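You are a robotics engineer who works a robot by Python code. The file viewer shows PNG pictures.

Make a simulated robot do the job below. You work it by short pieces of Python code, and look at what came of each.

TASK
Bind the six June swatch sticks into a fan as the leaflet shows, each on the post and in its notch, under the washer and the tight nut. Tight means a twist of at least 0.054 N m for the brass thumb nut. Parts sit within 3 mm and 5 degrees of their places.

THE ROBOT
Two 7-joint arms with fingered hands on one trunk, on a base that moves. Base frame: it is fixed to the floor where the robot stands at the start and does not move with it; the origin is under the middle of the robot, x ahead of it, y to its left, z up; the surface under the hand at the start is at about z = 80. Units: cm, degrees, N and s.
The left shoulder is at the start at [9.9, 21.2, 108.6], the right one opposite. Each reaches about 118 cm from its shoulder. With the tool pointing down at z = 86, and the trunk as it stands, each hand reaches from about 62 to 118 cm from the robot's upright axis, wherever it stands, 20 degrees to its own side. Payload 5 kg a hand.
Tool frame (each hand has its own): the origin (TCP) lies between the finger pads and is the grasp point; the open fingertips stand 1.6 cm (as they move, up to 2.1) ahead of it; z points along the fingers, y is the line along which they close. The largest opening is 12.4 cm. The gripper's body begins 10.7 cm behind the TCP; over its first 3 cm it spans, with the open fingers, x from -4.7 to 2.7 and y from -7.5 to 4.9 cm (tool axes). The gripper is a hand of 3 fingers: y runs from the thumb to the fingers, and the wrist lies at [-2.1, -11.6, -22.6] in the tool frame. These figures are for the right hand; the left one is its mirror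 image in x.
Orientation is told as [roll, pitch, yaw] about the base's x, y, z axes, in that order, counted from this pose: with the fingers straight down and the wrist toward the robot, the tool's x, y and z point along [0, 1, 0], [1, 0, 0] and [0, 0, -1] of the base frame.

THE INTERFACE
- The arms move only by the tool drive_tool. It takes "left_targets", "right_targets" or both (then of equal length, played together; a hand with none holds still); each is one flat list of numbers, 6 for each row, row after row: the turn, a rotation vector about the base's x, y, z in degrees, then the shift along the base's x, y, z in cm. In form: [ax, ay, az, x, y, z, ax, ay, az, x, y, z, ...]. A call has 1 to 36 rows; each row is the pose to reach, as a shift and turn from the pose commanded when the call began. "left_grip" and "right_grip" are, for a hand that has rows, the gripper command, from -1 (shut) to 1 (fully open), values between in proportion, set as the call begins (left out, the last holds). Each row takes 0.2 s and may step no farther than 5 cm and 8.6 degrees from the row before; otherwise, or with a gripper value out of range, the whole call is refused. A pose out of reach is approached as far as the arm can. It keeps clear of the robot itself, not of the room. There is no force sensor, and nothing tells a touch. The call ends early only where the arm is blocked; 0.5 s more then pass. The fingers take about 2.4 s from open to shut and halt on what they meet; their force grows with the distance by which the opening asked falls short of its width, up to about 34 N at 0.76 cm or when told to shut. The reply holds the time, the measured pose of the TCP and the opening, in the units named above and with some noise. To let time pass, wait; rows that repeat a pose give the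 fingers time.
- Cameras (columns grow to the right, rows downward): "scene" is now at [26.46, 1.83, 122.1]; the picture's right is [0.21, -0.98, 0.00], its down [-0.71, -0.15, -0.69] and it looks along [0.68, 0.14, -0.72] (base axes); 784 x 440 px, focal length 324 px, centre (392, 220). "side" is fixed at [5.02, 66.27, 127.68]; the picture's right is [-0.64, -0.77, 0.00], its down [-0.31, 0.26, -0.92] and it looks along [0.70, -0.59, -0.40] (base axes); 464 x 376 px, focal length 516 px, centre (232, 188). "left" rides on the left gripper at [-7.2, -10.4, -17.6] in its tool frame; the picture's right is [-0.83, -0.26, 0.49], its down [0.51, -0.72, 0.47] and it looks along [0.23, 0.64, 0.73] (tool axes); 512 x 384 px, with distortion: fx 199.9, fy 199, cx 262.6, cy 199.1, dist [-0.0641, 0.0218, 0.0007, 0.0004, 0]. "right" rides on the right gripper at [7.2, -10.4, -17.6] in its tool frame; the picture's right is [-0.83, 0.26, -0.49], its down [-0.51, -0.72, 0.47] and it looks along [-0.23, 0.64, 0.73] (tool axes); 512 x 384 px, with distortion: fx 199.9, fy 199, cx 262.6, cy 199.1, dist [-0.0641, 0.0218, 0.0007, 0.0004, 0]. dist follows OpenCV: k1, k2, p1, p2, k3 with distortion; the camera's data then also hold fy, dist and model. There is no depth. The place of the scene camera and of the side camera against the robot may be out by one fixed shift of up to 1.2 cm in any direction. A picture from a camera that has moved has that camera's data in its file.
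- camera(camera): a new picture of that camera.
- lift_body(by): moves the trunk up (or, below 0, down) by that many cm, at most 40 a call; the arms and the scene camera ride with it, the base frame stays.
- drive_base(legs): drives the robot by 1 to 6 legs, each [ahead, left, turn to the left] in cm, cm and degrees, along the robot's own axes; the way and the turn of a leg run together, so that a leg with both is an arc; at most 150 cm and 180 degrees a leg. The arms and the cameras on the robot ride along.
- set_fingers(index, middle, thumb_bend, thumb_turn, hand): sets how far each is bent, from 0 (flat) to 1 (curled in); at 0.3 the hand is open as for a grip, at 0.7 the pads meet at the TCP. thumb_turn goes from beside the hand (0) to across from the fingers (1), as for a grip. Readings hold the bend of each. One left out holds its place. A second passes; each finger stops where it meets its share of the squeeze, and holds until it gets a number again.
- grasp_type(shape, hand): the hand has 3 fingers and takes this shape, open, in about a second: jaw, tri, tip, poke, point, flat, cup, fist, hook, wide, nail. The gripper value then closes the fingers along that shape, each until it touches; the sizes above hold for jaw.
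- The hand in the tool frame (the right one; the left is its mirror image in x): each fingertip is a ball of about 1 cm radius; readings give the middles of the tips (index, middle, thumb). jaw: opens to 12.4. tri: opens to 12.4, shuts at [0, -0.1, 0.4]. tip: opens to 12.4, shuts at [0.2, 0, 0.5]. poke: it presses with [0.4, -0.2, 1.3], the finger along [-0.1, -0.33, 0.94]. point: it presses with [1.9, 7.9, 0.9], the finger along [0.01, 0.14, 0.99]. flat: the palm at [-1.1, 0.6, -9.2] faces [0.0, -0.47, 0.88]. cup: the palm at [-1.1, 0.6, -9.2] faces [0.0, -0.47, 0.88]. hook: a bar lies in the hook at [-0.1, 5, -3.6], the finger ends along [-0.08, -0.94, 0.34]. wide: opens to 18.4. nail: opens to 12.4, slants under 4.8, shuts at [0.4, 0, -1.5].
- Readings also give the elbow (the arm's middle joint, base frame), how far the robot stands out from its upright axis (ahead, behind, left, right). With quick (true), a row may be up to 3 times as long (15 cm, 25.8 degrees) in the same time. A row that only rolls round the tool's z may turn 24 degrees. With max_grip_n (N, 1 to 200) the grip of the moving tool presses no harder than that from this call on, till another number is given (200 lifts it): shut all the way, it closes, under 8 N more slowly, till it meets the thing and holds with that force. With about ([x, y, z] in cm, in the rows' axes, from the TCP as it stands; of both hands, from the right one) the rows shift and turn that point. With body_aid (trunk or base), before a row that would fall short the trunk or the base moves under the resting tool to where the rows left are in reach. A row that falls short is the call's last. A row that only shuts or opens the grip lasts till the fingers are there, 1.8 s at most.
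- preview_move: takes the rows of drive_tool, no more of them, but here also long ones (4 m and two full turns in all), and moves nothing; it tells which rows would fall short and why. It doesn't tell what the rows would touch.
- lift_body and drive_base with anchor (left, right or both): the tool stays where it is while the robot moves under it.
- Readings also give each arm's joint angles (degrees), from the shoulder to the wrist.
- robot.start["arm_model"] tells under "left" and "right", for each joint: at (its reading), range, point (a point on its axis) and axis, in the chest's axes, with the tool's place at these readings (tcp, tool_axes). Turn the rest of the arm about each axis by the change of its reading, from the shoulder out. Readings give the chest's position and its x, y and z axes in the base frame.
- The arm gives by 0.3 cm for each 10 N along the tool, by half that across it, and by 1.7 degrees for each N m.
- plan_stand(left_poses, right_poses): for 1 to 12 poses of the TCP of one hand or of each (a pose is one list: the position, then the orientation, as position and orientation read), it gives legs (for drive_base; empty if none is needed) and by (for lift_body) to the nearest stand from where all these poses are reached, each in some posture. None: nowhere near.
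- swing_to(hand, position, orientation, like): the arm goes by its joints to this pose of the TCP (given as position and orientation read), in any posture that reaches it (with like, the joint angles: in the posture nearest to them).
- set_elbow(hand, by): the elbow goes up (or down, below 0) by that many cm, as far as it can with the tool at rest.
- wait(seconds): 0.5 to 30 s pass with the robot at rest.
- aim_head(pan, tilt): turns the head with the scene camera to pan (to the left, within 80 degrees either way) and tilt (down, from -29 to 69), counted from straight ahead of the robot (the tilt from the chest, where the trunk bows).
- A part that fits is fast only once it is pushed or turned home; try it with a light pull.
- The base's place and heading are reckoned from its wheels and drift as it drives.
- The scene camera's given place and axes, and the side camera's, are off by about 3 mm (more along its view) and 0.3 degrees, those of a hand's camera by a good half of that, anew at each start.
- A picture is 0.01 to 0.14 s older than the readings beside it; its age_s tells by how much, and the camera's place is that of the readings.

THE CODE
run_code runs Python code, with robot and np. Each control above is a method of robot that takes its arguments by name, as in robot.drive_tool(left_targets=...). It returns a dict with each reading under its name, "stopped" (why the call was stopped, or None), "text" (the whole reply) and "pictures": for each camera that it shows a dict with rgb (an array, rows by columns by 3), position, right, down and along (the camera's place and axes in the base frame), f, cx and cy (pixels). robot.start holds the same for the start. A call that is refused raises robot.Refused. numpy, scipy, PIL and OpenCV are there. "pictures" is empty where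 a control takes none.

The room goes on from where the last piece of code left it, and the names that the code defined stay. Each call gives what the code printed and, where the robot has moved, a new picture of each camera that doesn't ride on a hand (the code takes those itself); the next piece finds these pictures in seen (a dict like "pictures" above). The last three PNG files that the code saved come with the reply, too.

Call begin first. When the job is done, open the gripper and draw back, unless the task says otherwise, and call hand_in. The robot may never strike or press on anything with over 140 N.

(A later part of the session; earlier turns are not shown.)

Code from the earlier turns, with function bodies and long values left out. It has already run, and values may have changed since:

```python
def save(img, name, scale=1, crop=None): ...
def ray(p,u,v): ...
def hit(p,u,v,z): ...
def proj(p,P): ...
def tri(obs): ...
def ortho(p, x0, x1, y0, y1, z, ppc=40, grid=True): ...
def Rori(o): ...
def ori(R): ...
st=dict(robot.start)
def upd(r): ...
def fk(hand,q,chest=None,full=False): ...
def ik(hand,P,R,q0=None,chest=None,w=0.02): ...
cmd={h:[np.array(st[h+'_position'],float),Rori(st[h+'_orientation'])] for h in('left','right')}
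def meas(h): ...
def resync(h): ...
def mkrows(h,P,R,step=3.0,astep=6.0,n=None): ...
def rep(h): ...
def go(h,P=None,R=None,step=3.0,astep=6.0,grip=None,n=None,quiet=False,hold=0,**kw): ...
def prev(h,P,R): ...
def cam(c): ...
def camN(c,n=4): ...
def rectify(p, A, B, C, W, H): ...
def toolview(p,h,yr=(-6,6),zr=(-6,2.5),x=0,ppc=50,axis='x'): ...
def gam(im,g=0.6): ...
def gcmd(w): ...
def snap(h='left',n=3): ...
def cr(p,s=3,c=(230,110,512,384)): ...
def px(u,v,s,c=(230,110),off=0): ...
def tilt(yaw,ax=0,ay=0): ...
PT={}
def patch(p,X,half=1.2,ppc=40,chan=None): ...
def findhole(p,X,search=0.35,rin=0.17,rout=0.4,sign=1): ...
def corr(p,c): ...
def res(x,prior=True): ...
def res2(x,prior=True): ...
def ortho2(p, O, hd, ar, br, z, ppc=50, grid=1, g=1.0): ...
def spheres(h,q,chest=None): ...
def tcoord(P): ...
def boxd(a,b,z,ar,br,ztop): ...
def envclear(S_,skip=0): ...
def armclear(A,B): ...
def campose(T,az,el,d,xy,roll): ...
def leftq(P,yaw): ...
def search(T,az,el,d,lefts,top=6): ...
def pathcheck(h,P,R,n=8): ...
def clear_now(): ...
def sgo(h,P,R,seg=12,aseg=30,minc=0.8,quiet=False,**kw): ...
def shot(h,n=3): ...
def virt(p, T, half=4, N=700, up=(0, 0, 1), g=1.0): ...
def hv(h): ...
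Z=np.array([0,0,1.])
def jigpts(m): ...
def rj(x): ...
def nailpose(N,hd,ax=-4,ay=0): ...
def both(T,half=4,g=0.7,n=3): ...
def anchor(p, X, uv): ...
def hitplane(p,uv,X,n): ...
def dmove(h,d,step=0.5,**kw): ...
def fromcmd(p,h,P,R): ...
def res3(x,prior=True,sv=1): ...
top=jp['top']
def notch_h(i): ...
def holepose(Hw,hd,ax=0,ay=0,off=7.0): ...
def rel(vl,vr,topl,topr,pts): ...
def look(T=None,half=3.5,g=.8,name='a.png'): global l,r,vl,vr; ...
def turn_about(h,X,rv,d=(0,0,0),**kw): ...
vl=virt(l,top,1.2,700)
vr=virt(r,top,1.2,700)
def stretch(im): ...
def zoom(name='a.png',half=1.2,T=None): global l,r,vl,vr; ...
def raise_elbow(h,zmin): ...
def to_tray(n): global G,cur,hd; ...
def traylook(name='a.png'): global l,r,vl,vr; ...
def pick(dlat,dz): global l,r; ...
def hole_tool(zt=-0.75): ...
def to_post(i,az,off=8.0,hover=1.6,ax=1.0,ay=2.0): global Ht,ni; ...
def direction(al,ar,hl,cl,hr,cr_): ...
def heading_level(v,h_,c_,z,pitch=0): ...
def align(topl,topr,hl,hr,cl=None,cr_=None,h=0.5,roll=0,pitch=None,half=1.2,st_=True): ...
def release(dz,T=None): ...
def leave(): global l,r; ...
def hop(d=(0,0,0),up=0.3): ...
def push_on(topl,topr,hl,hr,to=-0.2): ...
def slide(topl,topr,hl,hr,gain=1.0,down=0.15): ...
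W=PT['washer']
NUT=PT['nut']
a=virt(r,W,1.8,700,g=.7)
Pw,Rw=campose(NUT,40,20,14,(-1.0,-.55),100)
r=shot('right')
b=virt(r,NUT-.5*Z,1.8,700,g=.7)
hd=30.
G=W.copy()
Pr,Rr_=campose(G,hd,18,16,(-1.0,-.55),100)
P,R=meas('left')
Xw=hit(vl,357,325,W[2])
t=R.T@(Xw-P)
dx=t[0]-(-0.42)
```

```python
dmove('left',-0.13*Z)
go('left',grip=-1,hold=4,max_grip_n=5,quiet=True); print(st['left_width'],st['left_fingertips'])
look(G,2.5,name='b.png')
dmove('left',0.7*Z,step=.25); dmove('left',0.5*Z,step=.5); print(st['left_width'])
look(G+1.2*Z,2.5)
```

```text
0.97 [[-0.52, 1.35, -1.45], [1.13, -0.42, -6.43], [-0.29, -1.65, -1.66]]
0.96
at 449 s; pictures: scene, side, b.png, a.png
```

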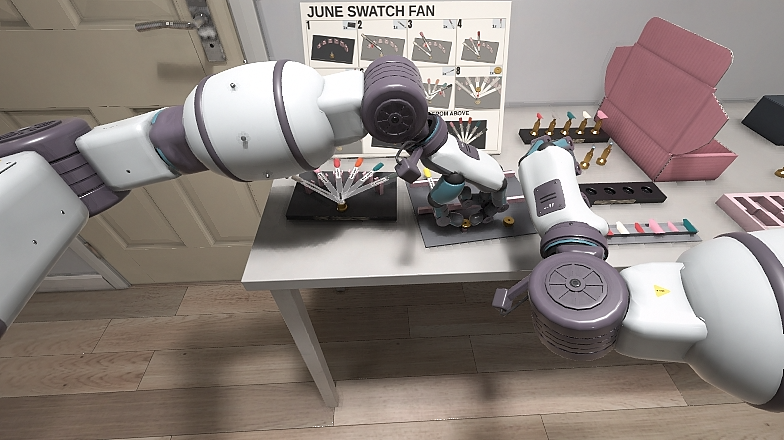

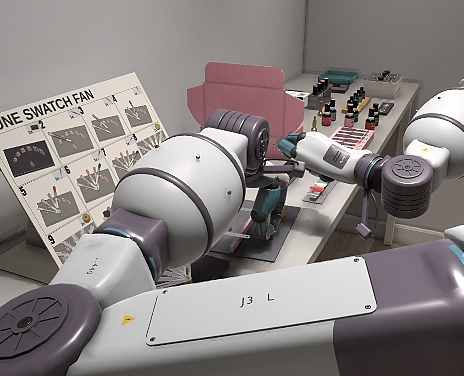

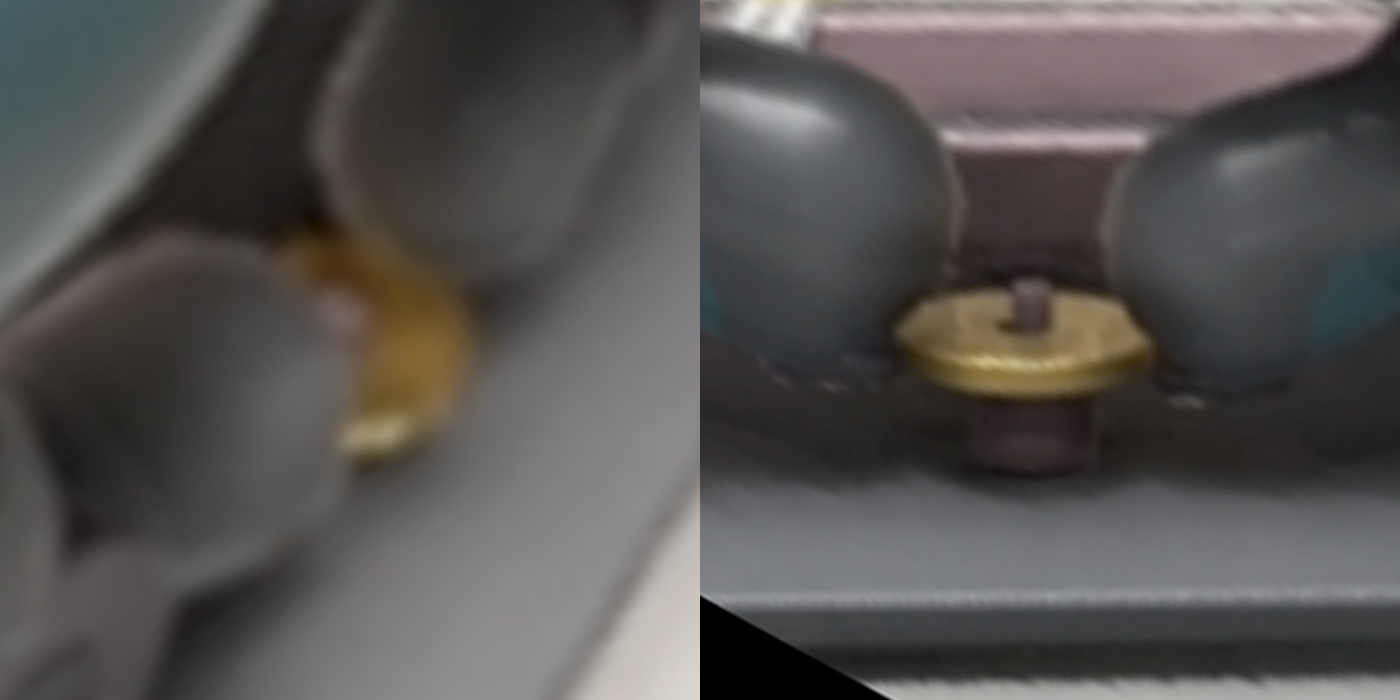

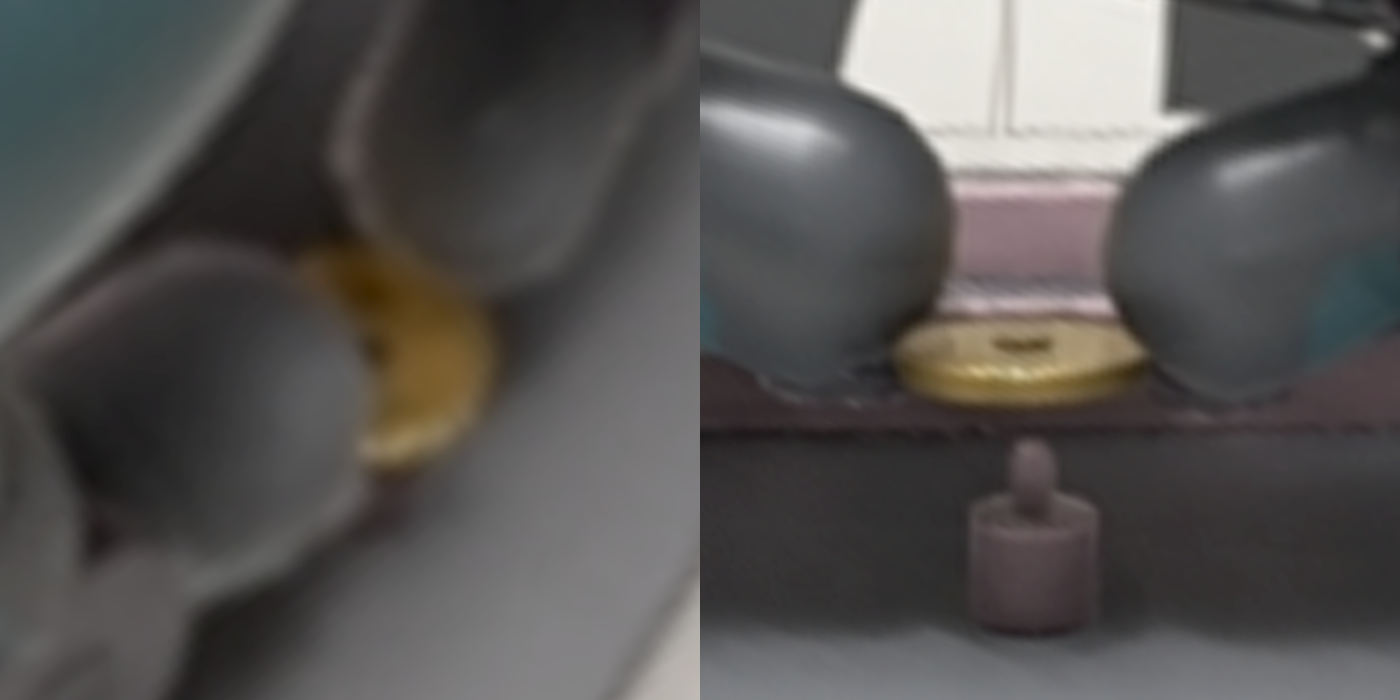

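```python
Wc,e=tri([(vl,372,350),(vr,322,344)]); Wt=cmd['left'][1].T@(Wc-cmd['left'][0]); print(Wc,e,Wt)
Wt=np.array([-0.42,-0.1,-0.75])
dmove('left',3*Z,step=1.0)
sgo('right',cmd['right'][0]+[-2,-5,8],cmd['right'][1],quiet=True)
dmove('left',5*Z,step=1.5)
R=tilt(-55,-2,0); P=top+6*Z-R@Wt
sgo('left',P,R,step=2,astep=4,quiet=True); raise_elbow('left',99)
go('left',P-3.2*Z,R,step=1)
O_=campose(top,32,27,17.5,(-.95,-.5),120)
sgo('right',O_[0]+[0,-6,8],O_[1],quiet=True); sgo('right',*O_)
look(top+1.2*Z,3.5)
```

```text
[66.131  4.913 82.691] [array([-3.93, 12.1 ]), array([10.21, -7.68])] [-0.699 -0.239 -0.765]
left pos [62.96 27.03 87.05] ori [0.1, -1.7, -55.2] err [-0.13 -0.03  0.01] [ 0.3   0.09 -0.2 ] w 0.9 elbow [24.53, 66.67, 103.03] q [101.1, 75.6, -59.5, 122.5, 95.1, -60.0, -11.6]
right pos [69.85 11.59 91.54] ori [-41.8, -32.2, 33.6] err [-0.08 -0.17  0.2 ] [-0.15 -0.2  -0.05] w 1.47 elbow [57.05, -29.96, 109.78] q [128.6, 14.8, -102.8, 123.8, 9.6, -105.7, 70.1]
clear [7.6 7.5 4.4]
at 461 s; pictures: scene, side, a.png
```

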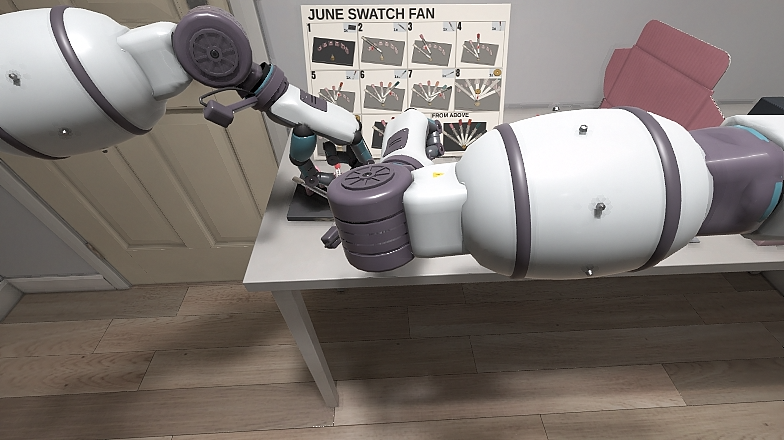

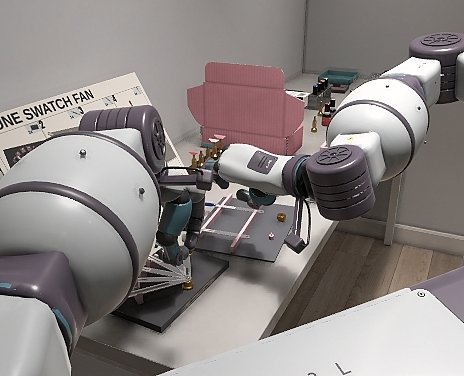

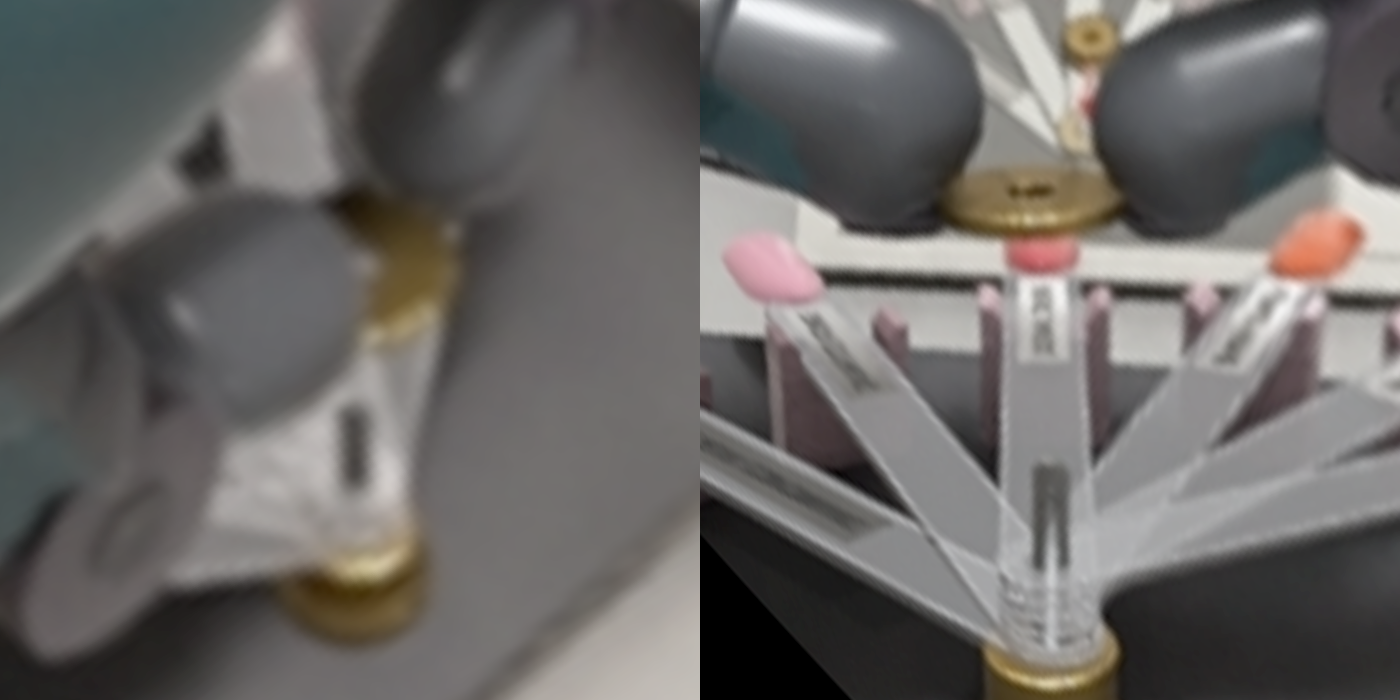

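```python
H,=rel(vl,vr,(353,414),(350,463),[((360,263),(331,190))])
dmove('left',top+1.0*Z-H,step=.6); rep('left'); look(top,2,g=.6)
```

```text
rel [-0.291  0.05   2.986] [array([ 0.62, -1.98]), array([-1.6 ,  1.25])]
left pos [63.36 26.93 84.85] ori [0.1, -1.7, -55.2] err [-0.02 -0.08 -0.21] [ 0.3   0.09 -0.2 ] w 0.82 elbow [24.28, 66.61, 102.96] q [98.6, 75.1, -60.8, 121.7, 93.2, -57.6, -12.5]
at 462 s; pictures: scene, side, a.png
```

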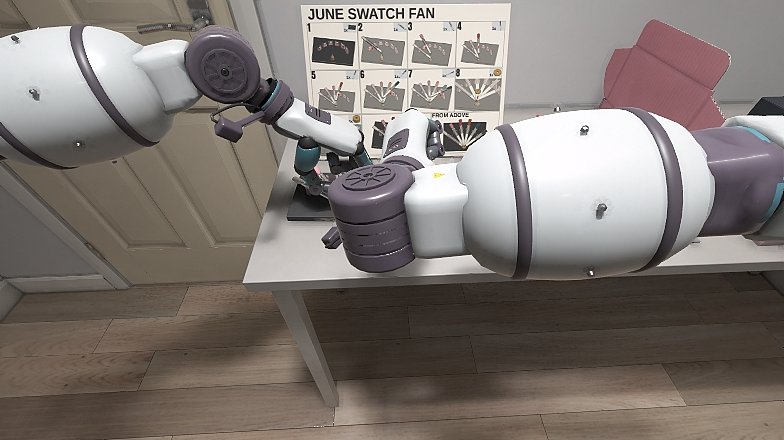

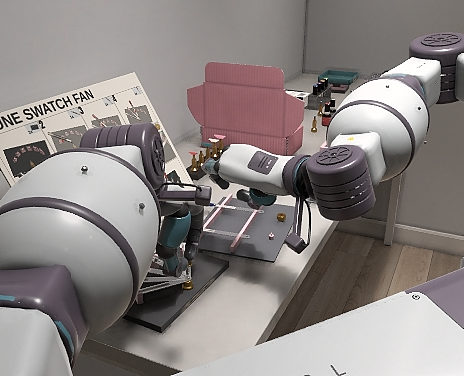

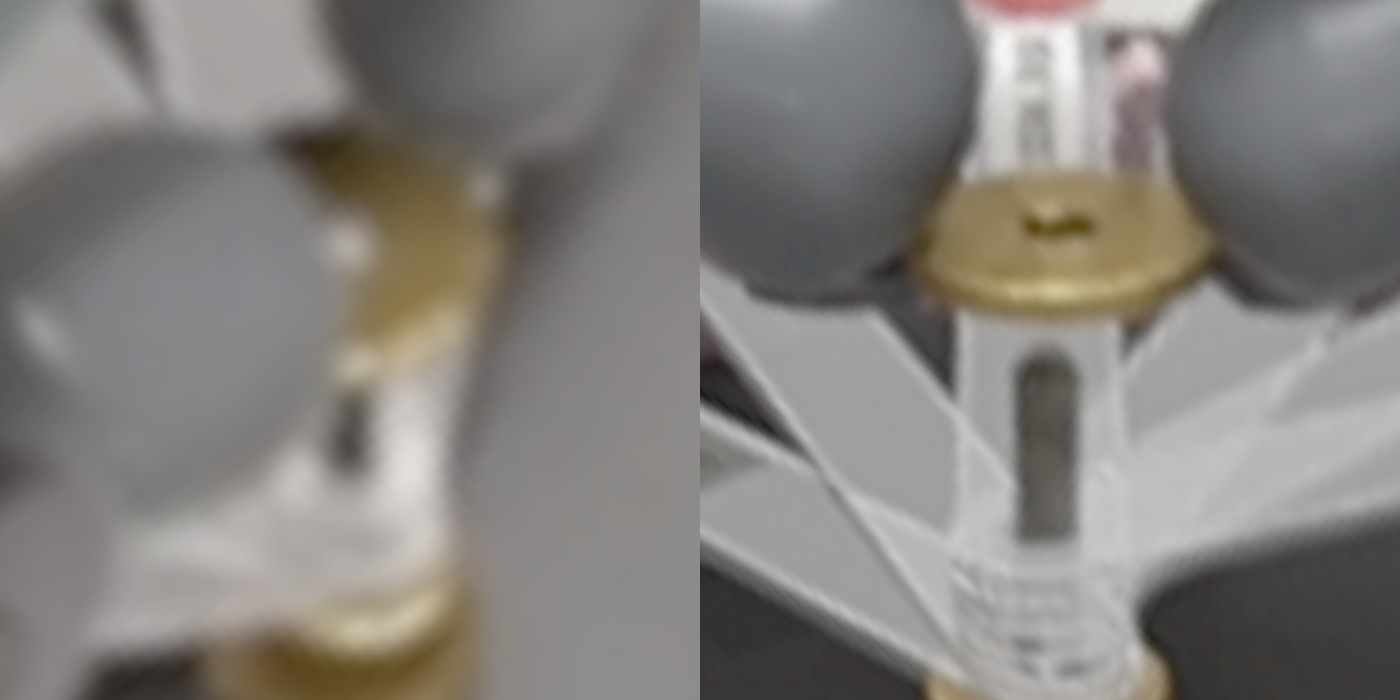

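```python
H,=rel(vl,vr,(350,350),(348,354),[((339,240),(358,221))])
e=top-H; dmove('left',[e[0],e[1],0.3],step=1); dmove('left',[0,0,e[2]-0.3+0.0],step=.4); rep('left'); look(top,1.6,g=.6); print(st['left_fingertips'])
```

```text
rel [0.159 0.005 0.792] [array([-1.19,  5.44]), array([ 4.16, -3.58])]
left pos [63.24 27.11 84.06] ori [0.2, -1.7, -55.2] err [ 0.02  0.1  -0.21] [ 0.36  0.01 -0.19] w 0.83 elbow [24.0, 66.78, 102.83] q [97.7, 75.3, -60.9, 121.8, 92.7, -56.7, -12.8]
[[-0.52, 1.3, -1.47], [1.24, -0.44, -6.81], [-0.3, -1.52, -1.66]]
at 464 s; pictures: scene, side, a.png
```

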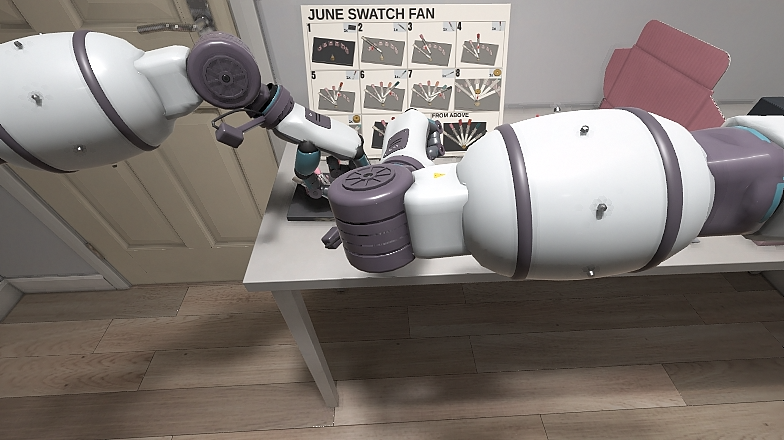

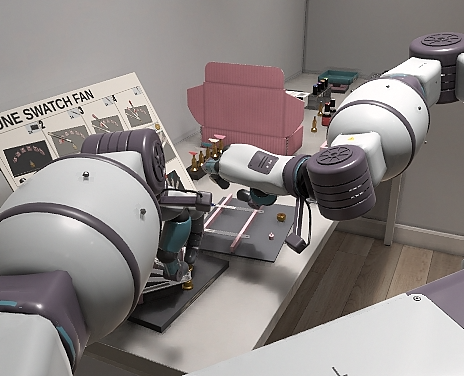

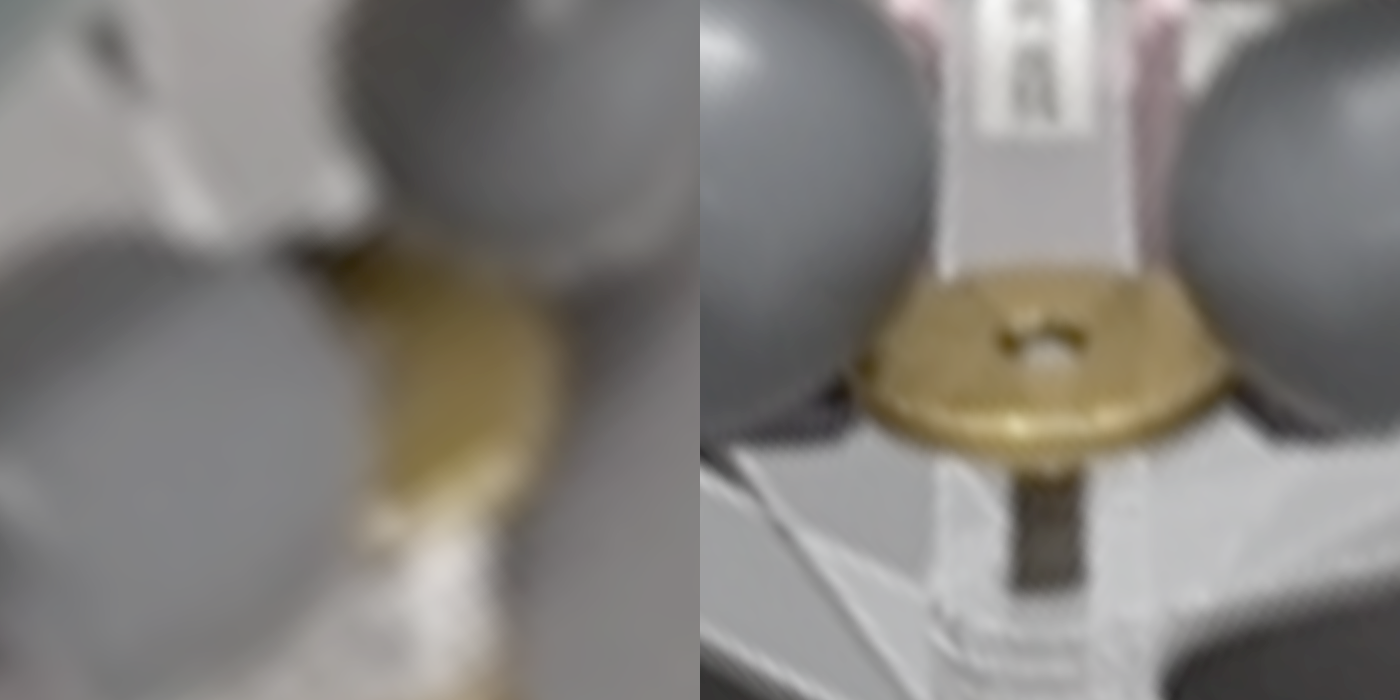

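```python
dmove('left',-0.62*Z,step=.32); rep('left'); look(top-0.5*Z,2.2,g=.6)
```

```text
left pos [63.27 27.01 83.55] ori [0.1, -1.7, -55.2] err [ 0.05  0.   -0.1 ] [ 0.3   0.09 -0.2 ] w 0.82 elbow [23.68, 66.76, 102.62] q [97.2, 75.3, -61.1, 121.8, 92.2, -56.3, -12.8]
at 465 s; pictures: scene, side, a.png
```

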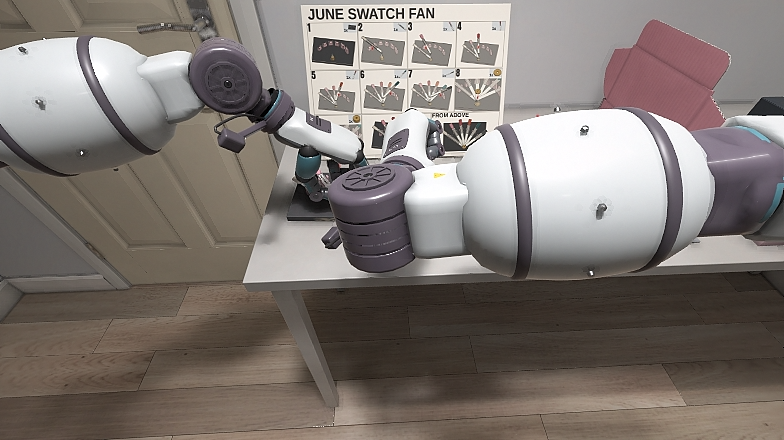

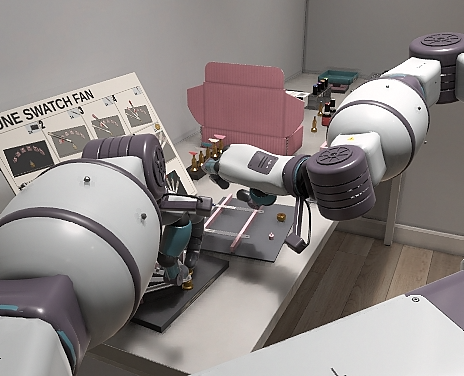

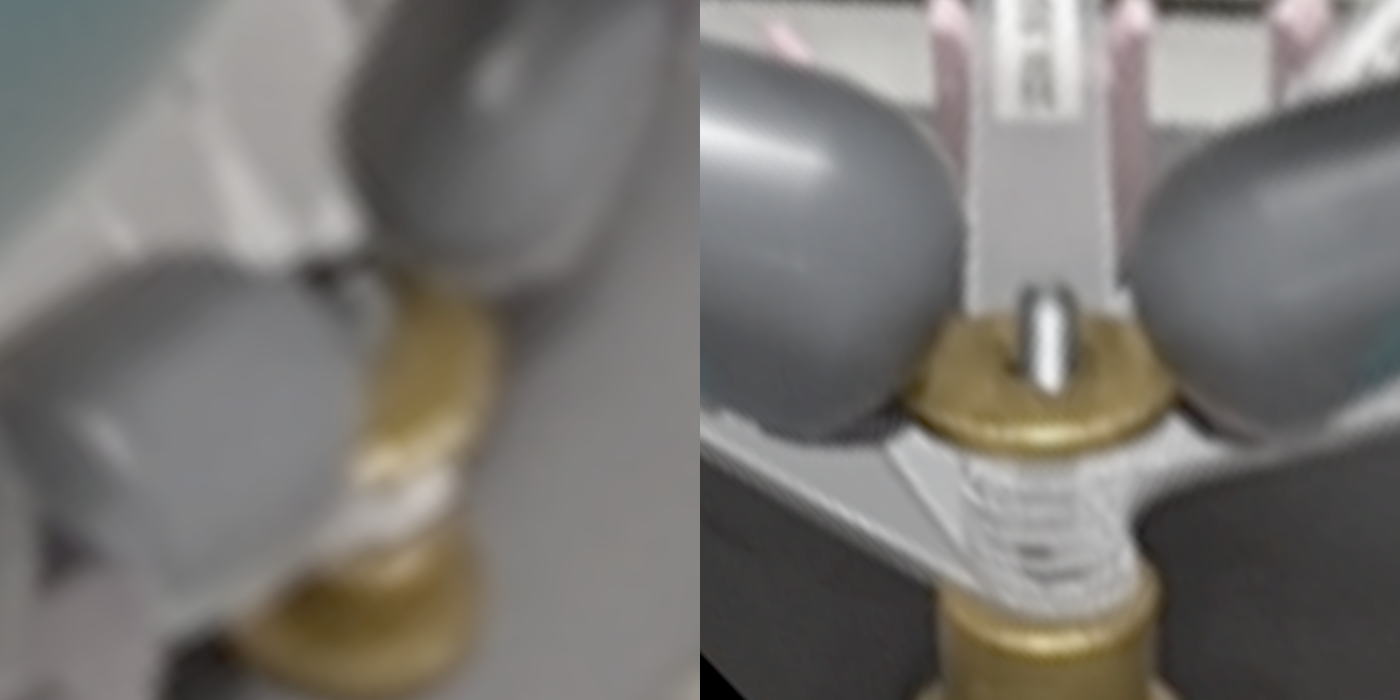

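```python
go('left',grip=gcmd(2.2),hold=3,quiet=True); print(st['left_width'])
a=virt(shot('right'),top-0.5*Z,2.2,700,g=.6)
dmove('left',1.5*Z,step=.4); dmove('left',3*Z,step=1)
r=shot('right'); b=virt(r,top-0.5*Z,2.2,700,g=.6); save(np.hstack([a['rgb'],b['rgb']]),'a.png')
save(virt(r,top-Z+3*hv(21),9,1300,g=.8)['rgb'][350:1000],'b.png')
```

```text
2.17
at 469 s; pictures: scene, side, a.png, b.png
```

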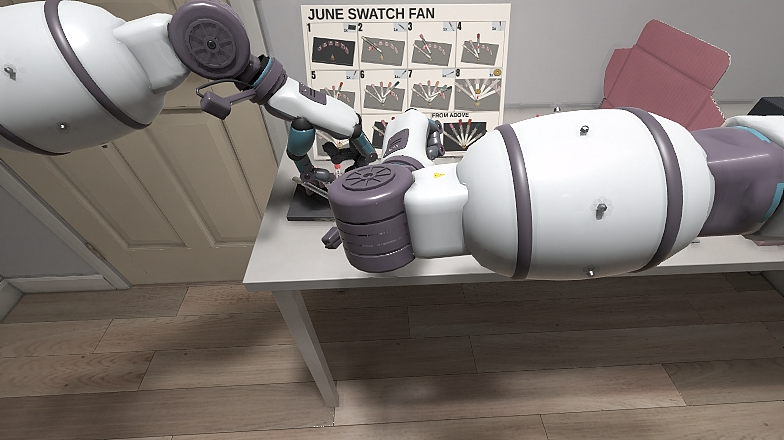

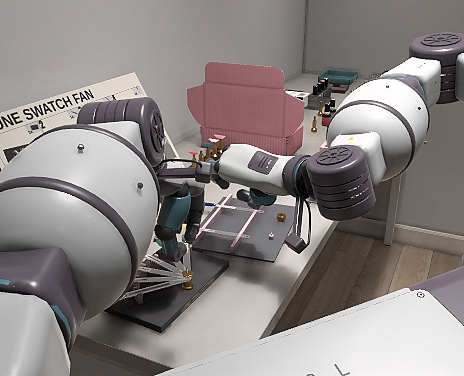

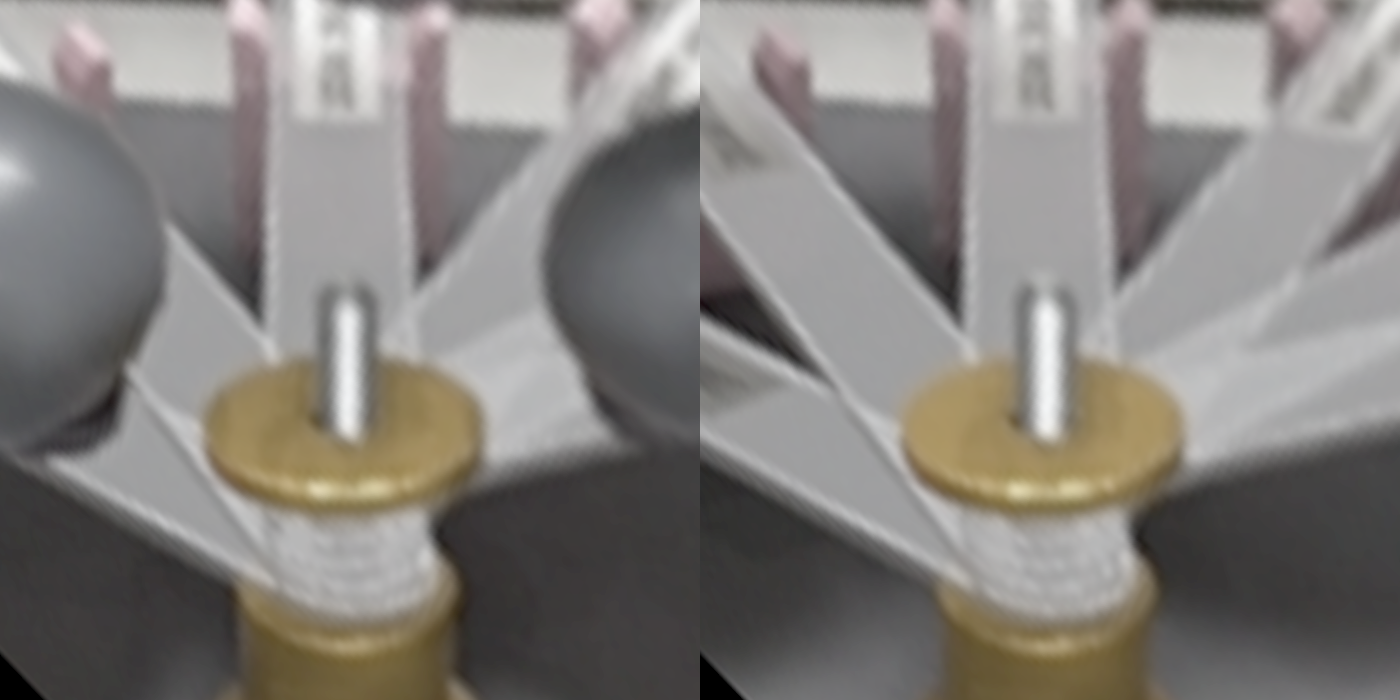

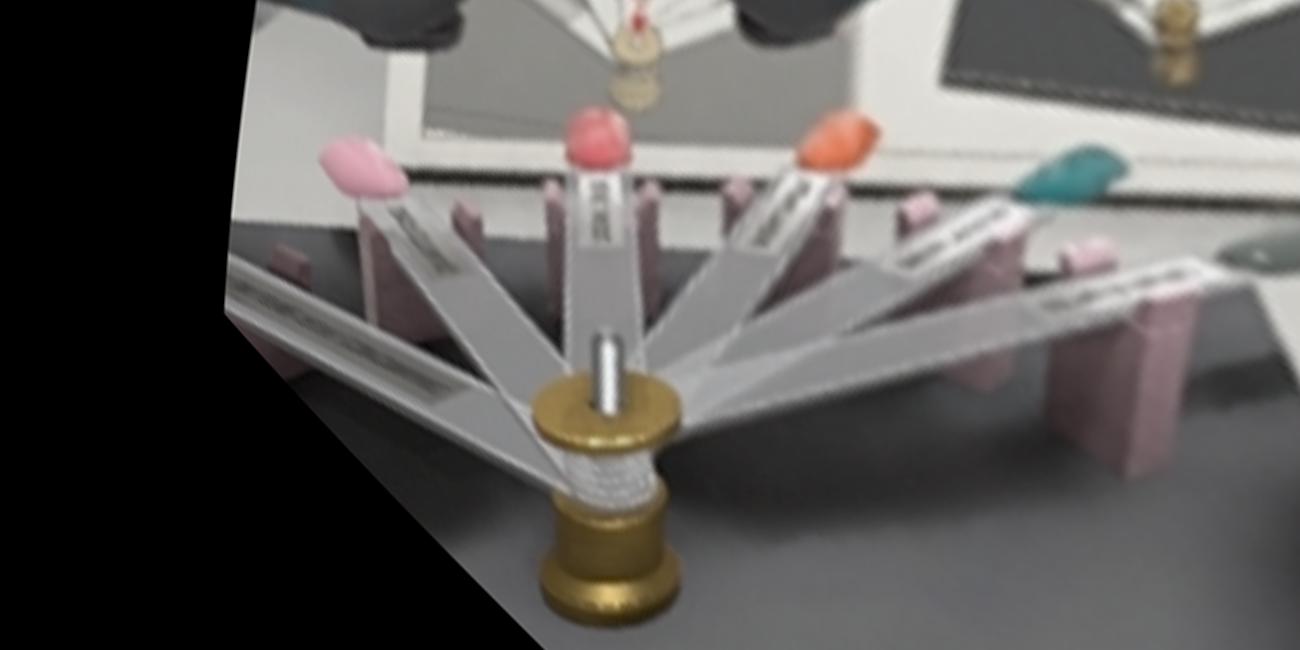

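```python
import inspect
print(cmd)
print(top, NUT)
print([k for k in st.keys()])
look(top,3.0)
```

```text
{'left': [array([63.218, 27.006, 88.146]), array([[ 0.819,  0.573,  0.02 ],
       [ 0.574, -0.819, -0.029],
       [ 0.   ,  0.035, -0.999]])], 'right': [array([69.933, 11.764, 91.344]), array([[-0.119,  0.706,  0.698],
       [ 0.819,  0.467, -0.333],
       [-0.561,  0.532, -0.634]])]}
[62.67  26.923 84.99 ] [70.612 -1.941 81.828]
['stopped', 'text', 't', 'left_position', 'left_orientation', 'left_width', 'left_shape', 'left_bend', 'left_fingertips', 'left_joint angles', 'left_elbow', 'right_position', 'right_orientation', 'right_width', 'right_shape', 'right_bend', 'right_fingertips', 'right_joint angles', 'right_elbow', 'trunk travel left (down, up)', 'robot x, y, heading', 'stands out', 'chest position', 'chest axes', 'head pan, tilt', 'pictures', 'arm_model', "left joints allow a turn about the tool's z of", "right joints allow a turn about the tool's z of"]
at 469 s; pictures: a.png
```

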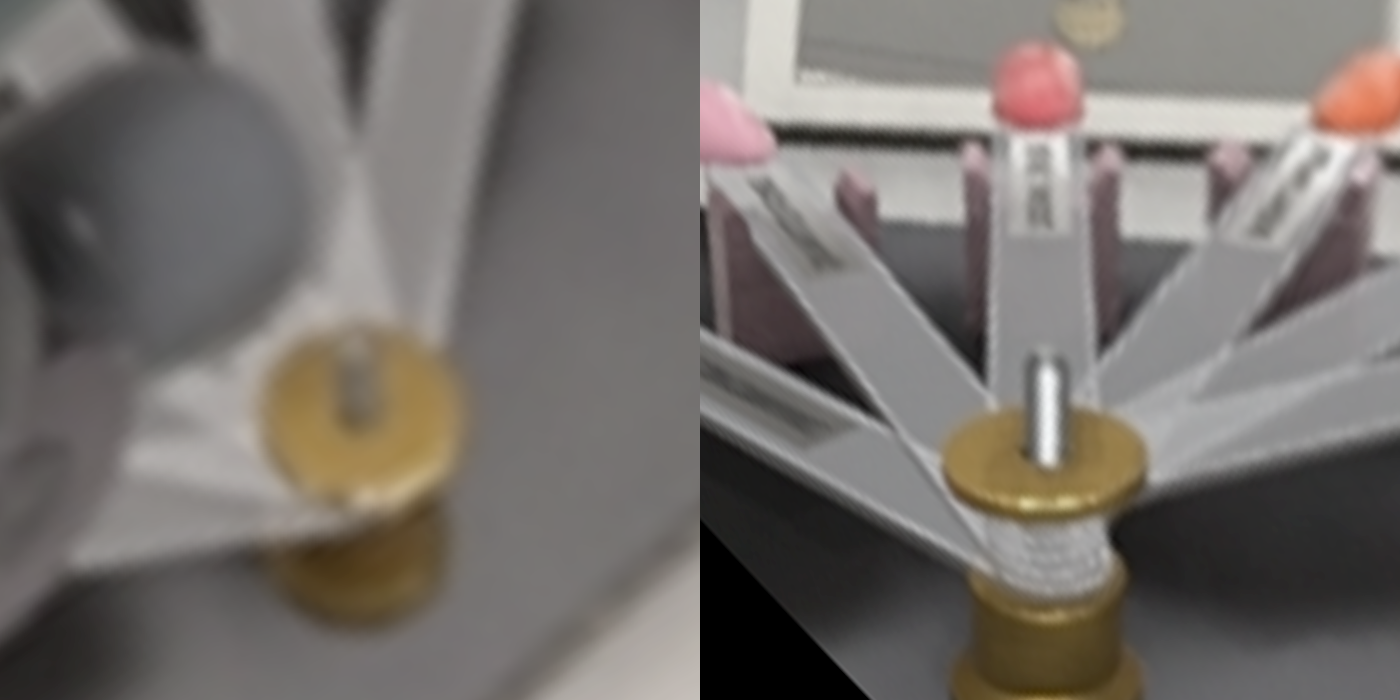

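```python
print(st['text'])
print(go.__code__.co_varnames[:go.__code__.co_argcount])
dmove('left',[0,0,4],step=1.5)
sgo('right',[72,0,100],Rori([-50,-30,38]))
Pr=cmd['right'][0].copy()
sgo('right',Pr+np.array([-3,-8,8]),cmd['right'][1])
rep('left');rep('right')
```

```text
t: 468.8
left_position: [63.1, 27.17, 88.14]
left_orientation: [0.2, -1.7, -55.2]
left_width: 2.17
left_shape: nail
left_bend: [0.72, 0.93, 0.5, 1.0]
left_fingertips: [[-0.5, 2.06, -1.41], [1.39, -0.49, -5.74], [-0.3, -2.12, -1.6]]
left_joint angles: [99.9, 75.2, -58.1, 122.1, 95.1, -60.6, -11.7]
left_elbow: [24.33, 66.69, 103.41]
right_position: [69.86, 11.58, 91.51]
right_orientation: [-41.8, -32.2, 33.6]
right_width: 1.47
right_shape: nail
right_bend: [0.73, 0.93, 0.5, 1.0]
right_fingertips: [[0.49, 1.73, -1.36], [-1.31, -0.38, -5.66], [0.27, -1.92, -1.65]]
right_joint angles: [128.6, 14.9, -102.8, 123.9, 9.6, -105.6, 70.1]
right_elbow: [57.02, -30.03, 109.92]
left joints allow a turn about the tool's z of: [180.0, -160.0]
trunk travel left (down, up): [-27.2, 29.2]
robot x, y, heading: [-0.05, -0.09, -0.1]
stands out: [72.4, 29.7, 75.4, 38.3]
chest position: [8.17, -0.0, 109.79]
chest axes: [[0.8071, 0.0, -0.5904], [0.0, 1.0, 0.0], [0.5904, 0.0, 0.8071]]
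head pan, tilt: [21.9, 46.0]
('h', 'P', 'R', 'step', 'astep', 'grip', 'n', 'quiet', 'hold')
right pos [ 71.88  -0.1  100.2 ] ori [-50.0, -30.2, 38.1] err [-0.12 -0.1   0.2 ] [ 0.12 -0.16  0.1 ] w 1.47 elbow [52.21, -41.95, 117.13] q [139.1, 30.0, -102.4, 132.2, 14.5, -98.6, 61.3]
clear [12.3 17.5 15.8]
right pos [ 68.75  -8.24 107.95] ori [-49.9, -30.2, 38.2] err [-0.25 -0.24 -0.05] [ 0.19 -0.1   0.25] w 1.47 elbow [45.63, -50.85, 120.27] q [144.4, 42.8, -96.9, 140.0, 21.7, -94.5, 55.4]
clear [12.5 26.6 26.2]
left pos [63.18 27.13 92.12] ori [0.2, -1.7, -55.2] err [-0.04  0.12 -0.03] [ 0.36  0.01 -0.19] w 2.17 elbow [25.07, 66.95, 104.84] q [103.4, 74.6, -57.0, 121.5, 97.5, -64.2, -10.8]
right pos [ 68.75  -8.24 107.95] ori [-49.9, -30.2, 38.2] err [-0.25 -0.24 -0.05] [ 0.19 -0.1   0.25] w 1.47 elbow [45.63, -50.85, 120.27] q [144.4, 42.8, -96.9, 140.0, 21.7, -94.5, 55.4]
at 473 s; pictures: scene, side
```

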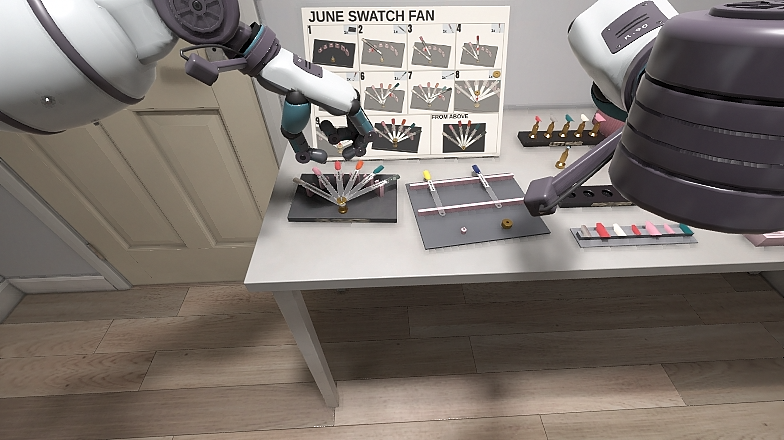

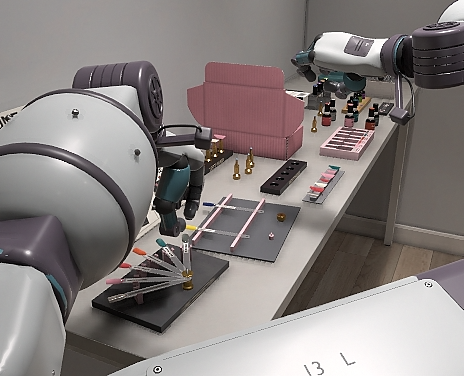

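```python
dmove('left',[0,-3,4],step=2)
for shp in ['tri','jaw','tip']:
    r_=robot.grasp_type(shape=shp,hand='left'); upd(r_)
    for w in [3.0,1.9,1.2]:
        go('left',grip=gcmd(w),hold=3,quiet=True,max_grip_n=200)
        print(shp,w,gcmd(w),st['left_width'],st['left_fingertips'],st['left_bend'])
```

```text
tri 3.0 -0.5161290322580645 3.0 [[-1.24, 2.5, 0.55], [1.24, 2.4, 0.51], [0.02, -2.52, 0.36]] [0.6, 0.6, 0.61, 1.0]
tri 1.9 -0.6935483870967742 1.95 [[-1.19, 1.84, 0.6], [1.23, 1.94, 0.48], [-0.02, -2.03, 0.27]] [0.64, 0.64, 0.63, 1.0]
tri 1.2 -0.8064516129032258 1.08 [[-1.35, 1.59, 0.42], [1.17, 1.47, 0.46], [0.03, -1.71, 0.43]] [0.66, 0.66, 0.67, 1.0]
jaw 3.0 -0.5161290322580645 3.1 [[-0.76, 2.56, 0.56], [1.61, 2.58, 0.48], [0.05, -2.55, 0.29]] [0.6, 0.6, 0.6, 1.0]
jaw 1.9 -0.6935483870967742 1.73 [[-0.8, 1.75, 0.35], [1.56, 1.81, 0.5], [-0.01, -1.74, 0.26]] [0.66, 0.65, 0.65, 1.0]
jaw 1.2 -0.8064516129032258 1.13 [[-0.81, 1.48, 0.48], [1.59, 1.64, 0.39], [-0.01, -1.58, 0.37]] [0.66, 0.66, 0.67, 1.0]
tip 3.0 -0.5161290322580645 2.75 [[-0.22, 2.43, 0.53], [1.3, -0.37, -5.6], [0.06, -2.58, 0.42]] [0.6, 0.93, 0.62, 1.0]
tip 1.9 -0.6935483870967742 1.63 [[-0.17, 1.79, 0.44], [1.3, -0.4, -5.66], [-0.1, -2.01, 0.38]] [0.63, 0.93, 0.64, 1.0]
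tip 1.2 -0.8064516129032258 1.0 [[-0.27, 1.54, 0.5], [1.3, -0.4, -5.66], [0.01, -1.66, 0.39]] [0.65, 0.93, 0.67, 1.0]
at 494 s; pictures: scene, side
```

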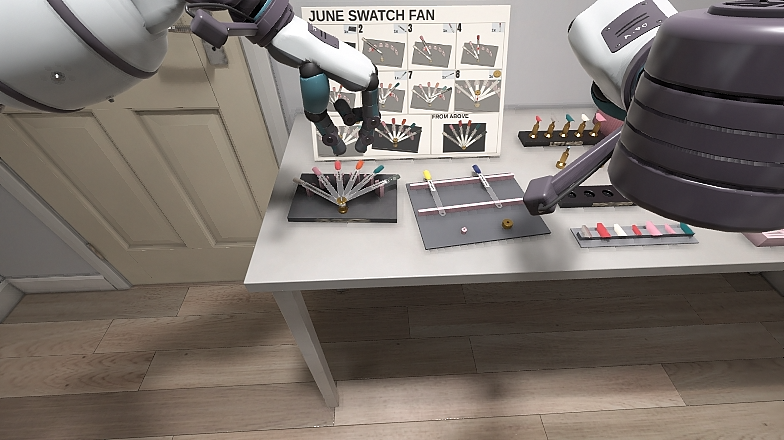

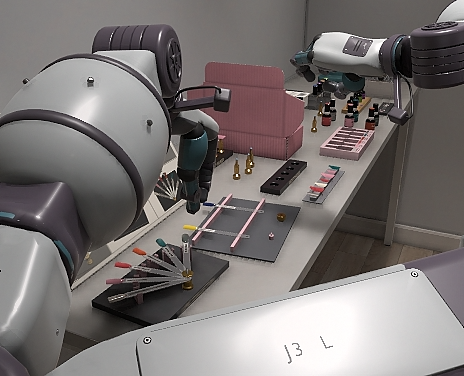

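```python
r_=robot.grasp_type(shape='tri',hand='left'); upd(r_)
go('left',grip=gcmd(3.0),hold=2,quiet=True)
Rn=tilt(-59,-2,0)
print(Rn)
NC=np.array([0,0.18,0.45])
def nutpose(C,R): return np.array(C)-R@NC
G=np.array([NUT[0],NUT[1],81.3])
Pv,Rv=campose(G,30,18,16,(-1.0,-.55),100)
print(Pv,cmd['right'][0])
try:
    sgo('right',Pv+np.array([-2,-14,14]),Rv)
except Exception as e: print('E',e)
try:
    sgo('left',nutpose([NUT[0],NUT[1],89],Rn),Rn)
except Exception as e: print('E',e)
```

```text
[[ 0.857  0.515  0.018]
 [ 0.515 -0.857 -0.03 ]
 [ 0.     0.035 -0.999]]
[ 77.646 -14.737  92.102] [ 69.  -8. 108.]
right pos [ 75.65 -28.9  105.92] ori [-66.0, -37.7, 51.0] err [ 0.   -0.16 -0.18] [-0.18 -0.07 -0.34] w 1.47 elbow [26.2, -66.23, 111.14] q [138.0, 73.7, -104.8, 136.3, -10.4, -59.3, 52.9]
clear [16.3 19.8 40.9]
left pos [70.78 -1.8  89.26] ori [0.0, -2.0, -59.2] err [ 0.27 -0.03 -0.18] [-0.  -0.  -0.2] w 2.96 elbow [48.06, 48.55, 99.23] q [109.9, 38.8, -66.5, 112.1, 75.9, -68.3, 10.9]
clear [12.1 19.8 18.8]
at 505 s; pictures: scene, side
```

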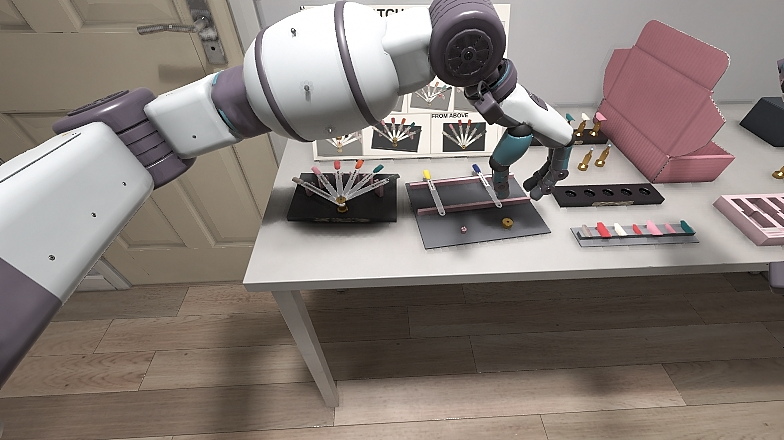

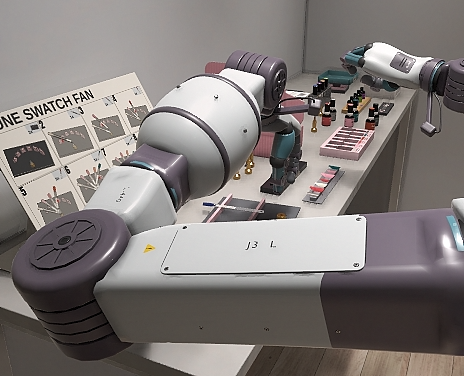

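```python
go('left',nutpose([NUT[0],NUT[1],84.6],Rn),Rn,step=1.5)
sgo('right',Pv+np.array([0,-6,6]),Rv)
sgo('right',Pv,Rv)
rep('left')
look(np.array([NUT[0],NUT[1],82.6]),4.0)
```

```text
left pos [70.66 -1.81 84.89] ori [-0.1, -2.0, -59.2] err [ 0.15 -0.04 -0.15] [-0.05  0.09 -0.2 ] w 2.96 elbow [47.52, 48.9, 96.8] q [106.3, 39.0, -67.7, 112.1, 72.5, -65.8, 10.1]
right pos [ 77.6  -20.94  98.12] ori [-65.9, -37.9, 50.9] err [-0.05 -0.2   0.02] [ 0.03 -0.14 -0.38] w 1.47 elbow [36.02, -60.9, 109.27] q [128.1, 60.5, -107.0, 132.8, -20.5, -71.3, 58.2]
clear [ 7.8 11.9 10.3]
right pos [ 77.63 -14.81  91.98] ori [-66.0, -37.9, 50.9] err [-0.02 -0.07 -0.12] [-0.02 -0.2  -0.44] w 1.47 elbow [41.81, -56.41, 105.72] q [120.5, 51.1, -107.6, 129.5, -26.2, -79.4, 59.4]
clear [8.  5.7 1.8]
left pos [70.71 -1.8  84.86] ori [-0.1, -2.0, -59.1] err [ 0.2  -0.03 -0.18] [-0.05  0.09 -0.1 ] w 2.96 elbow [46.97, 48.66, 97.45] q [105.4, 39.1, -68.4, 111.7, 72.0, -65.0, 9.8]
at 508 s; pictures: scene, side, a.png
```

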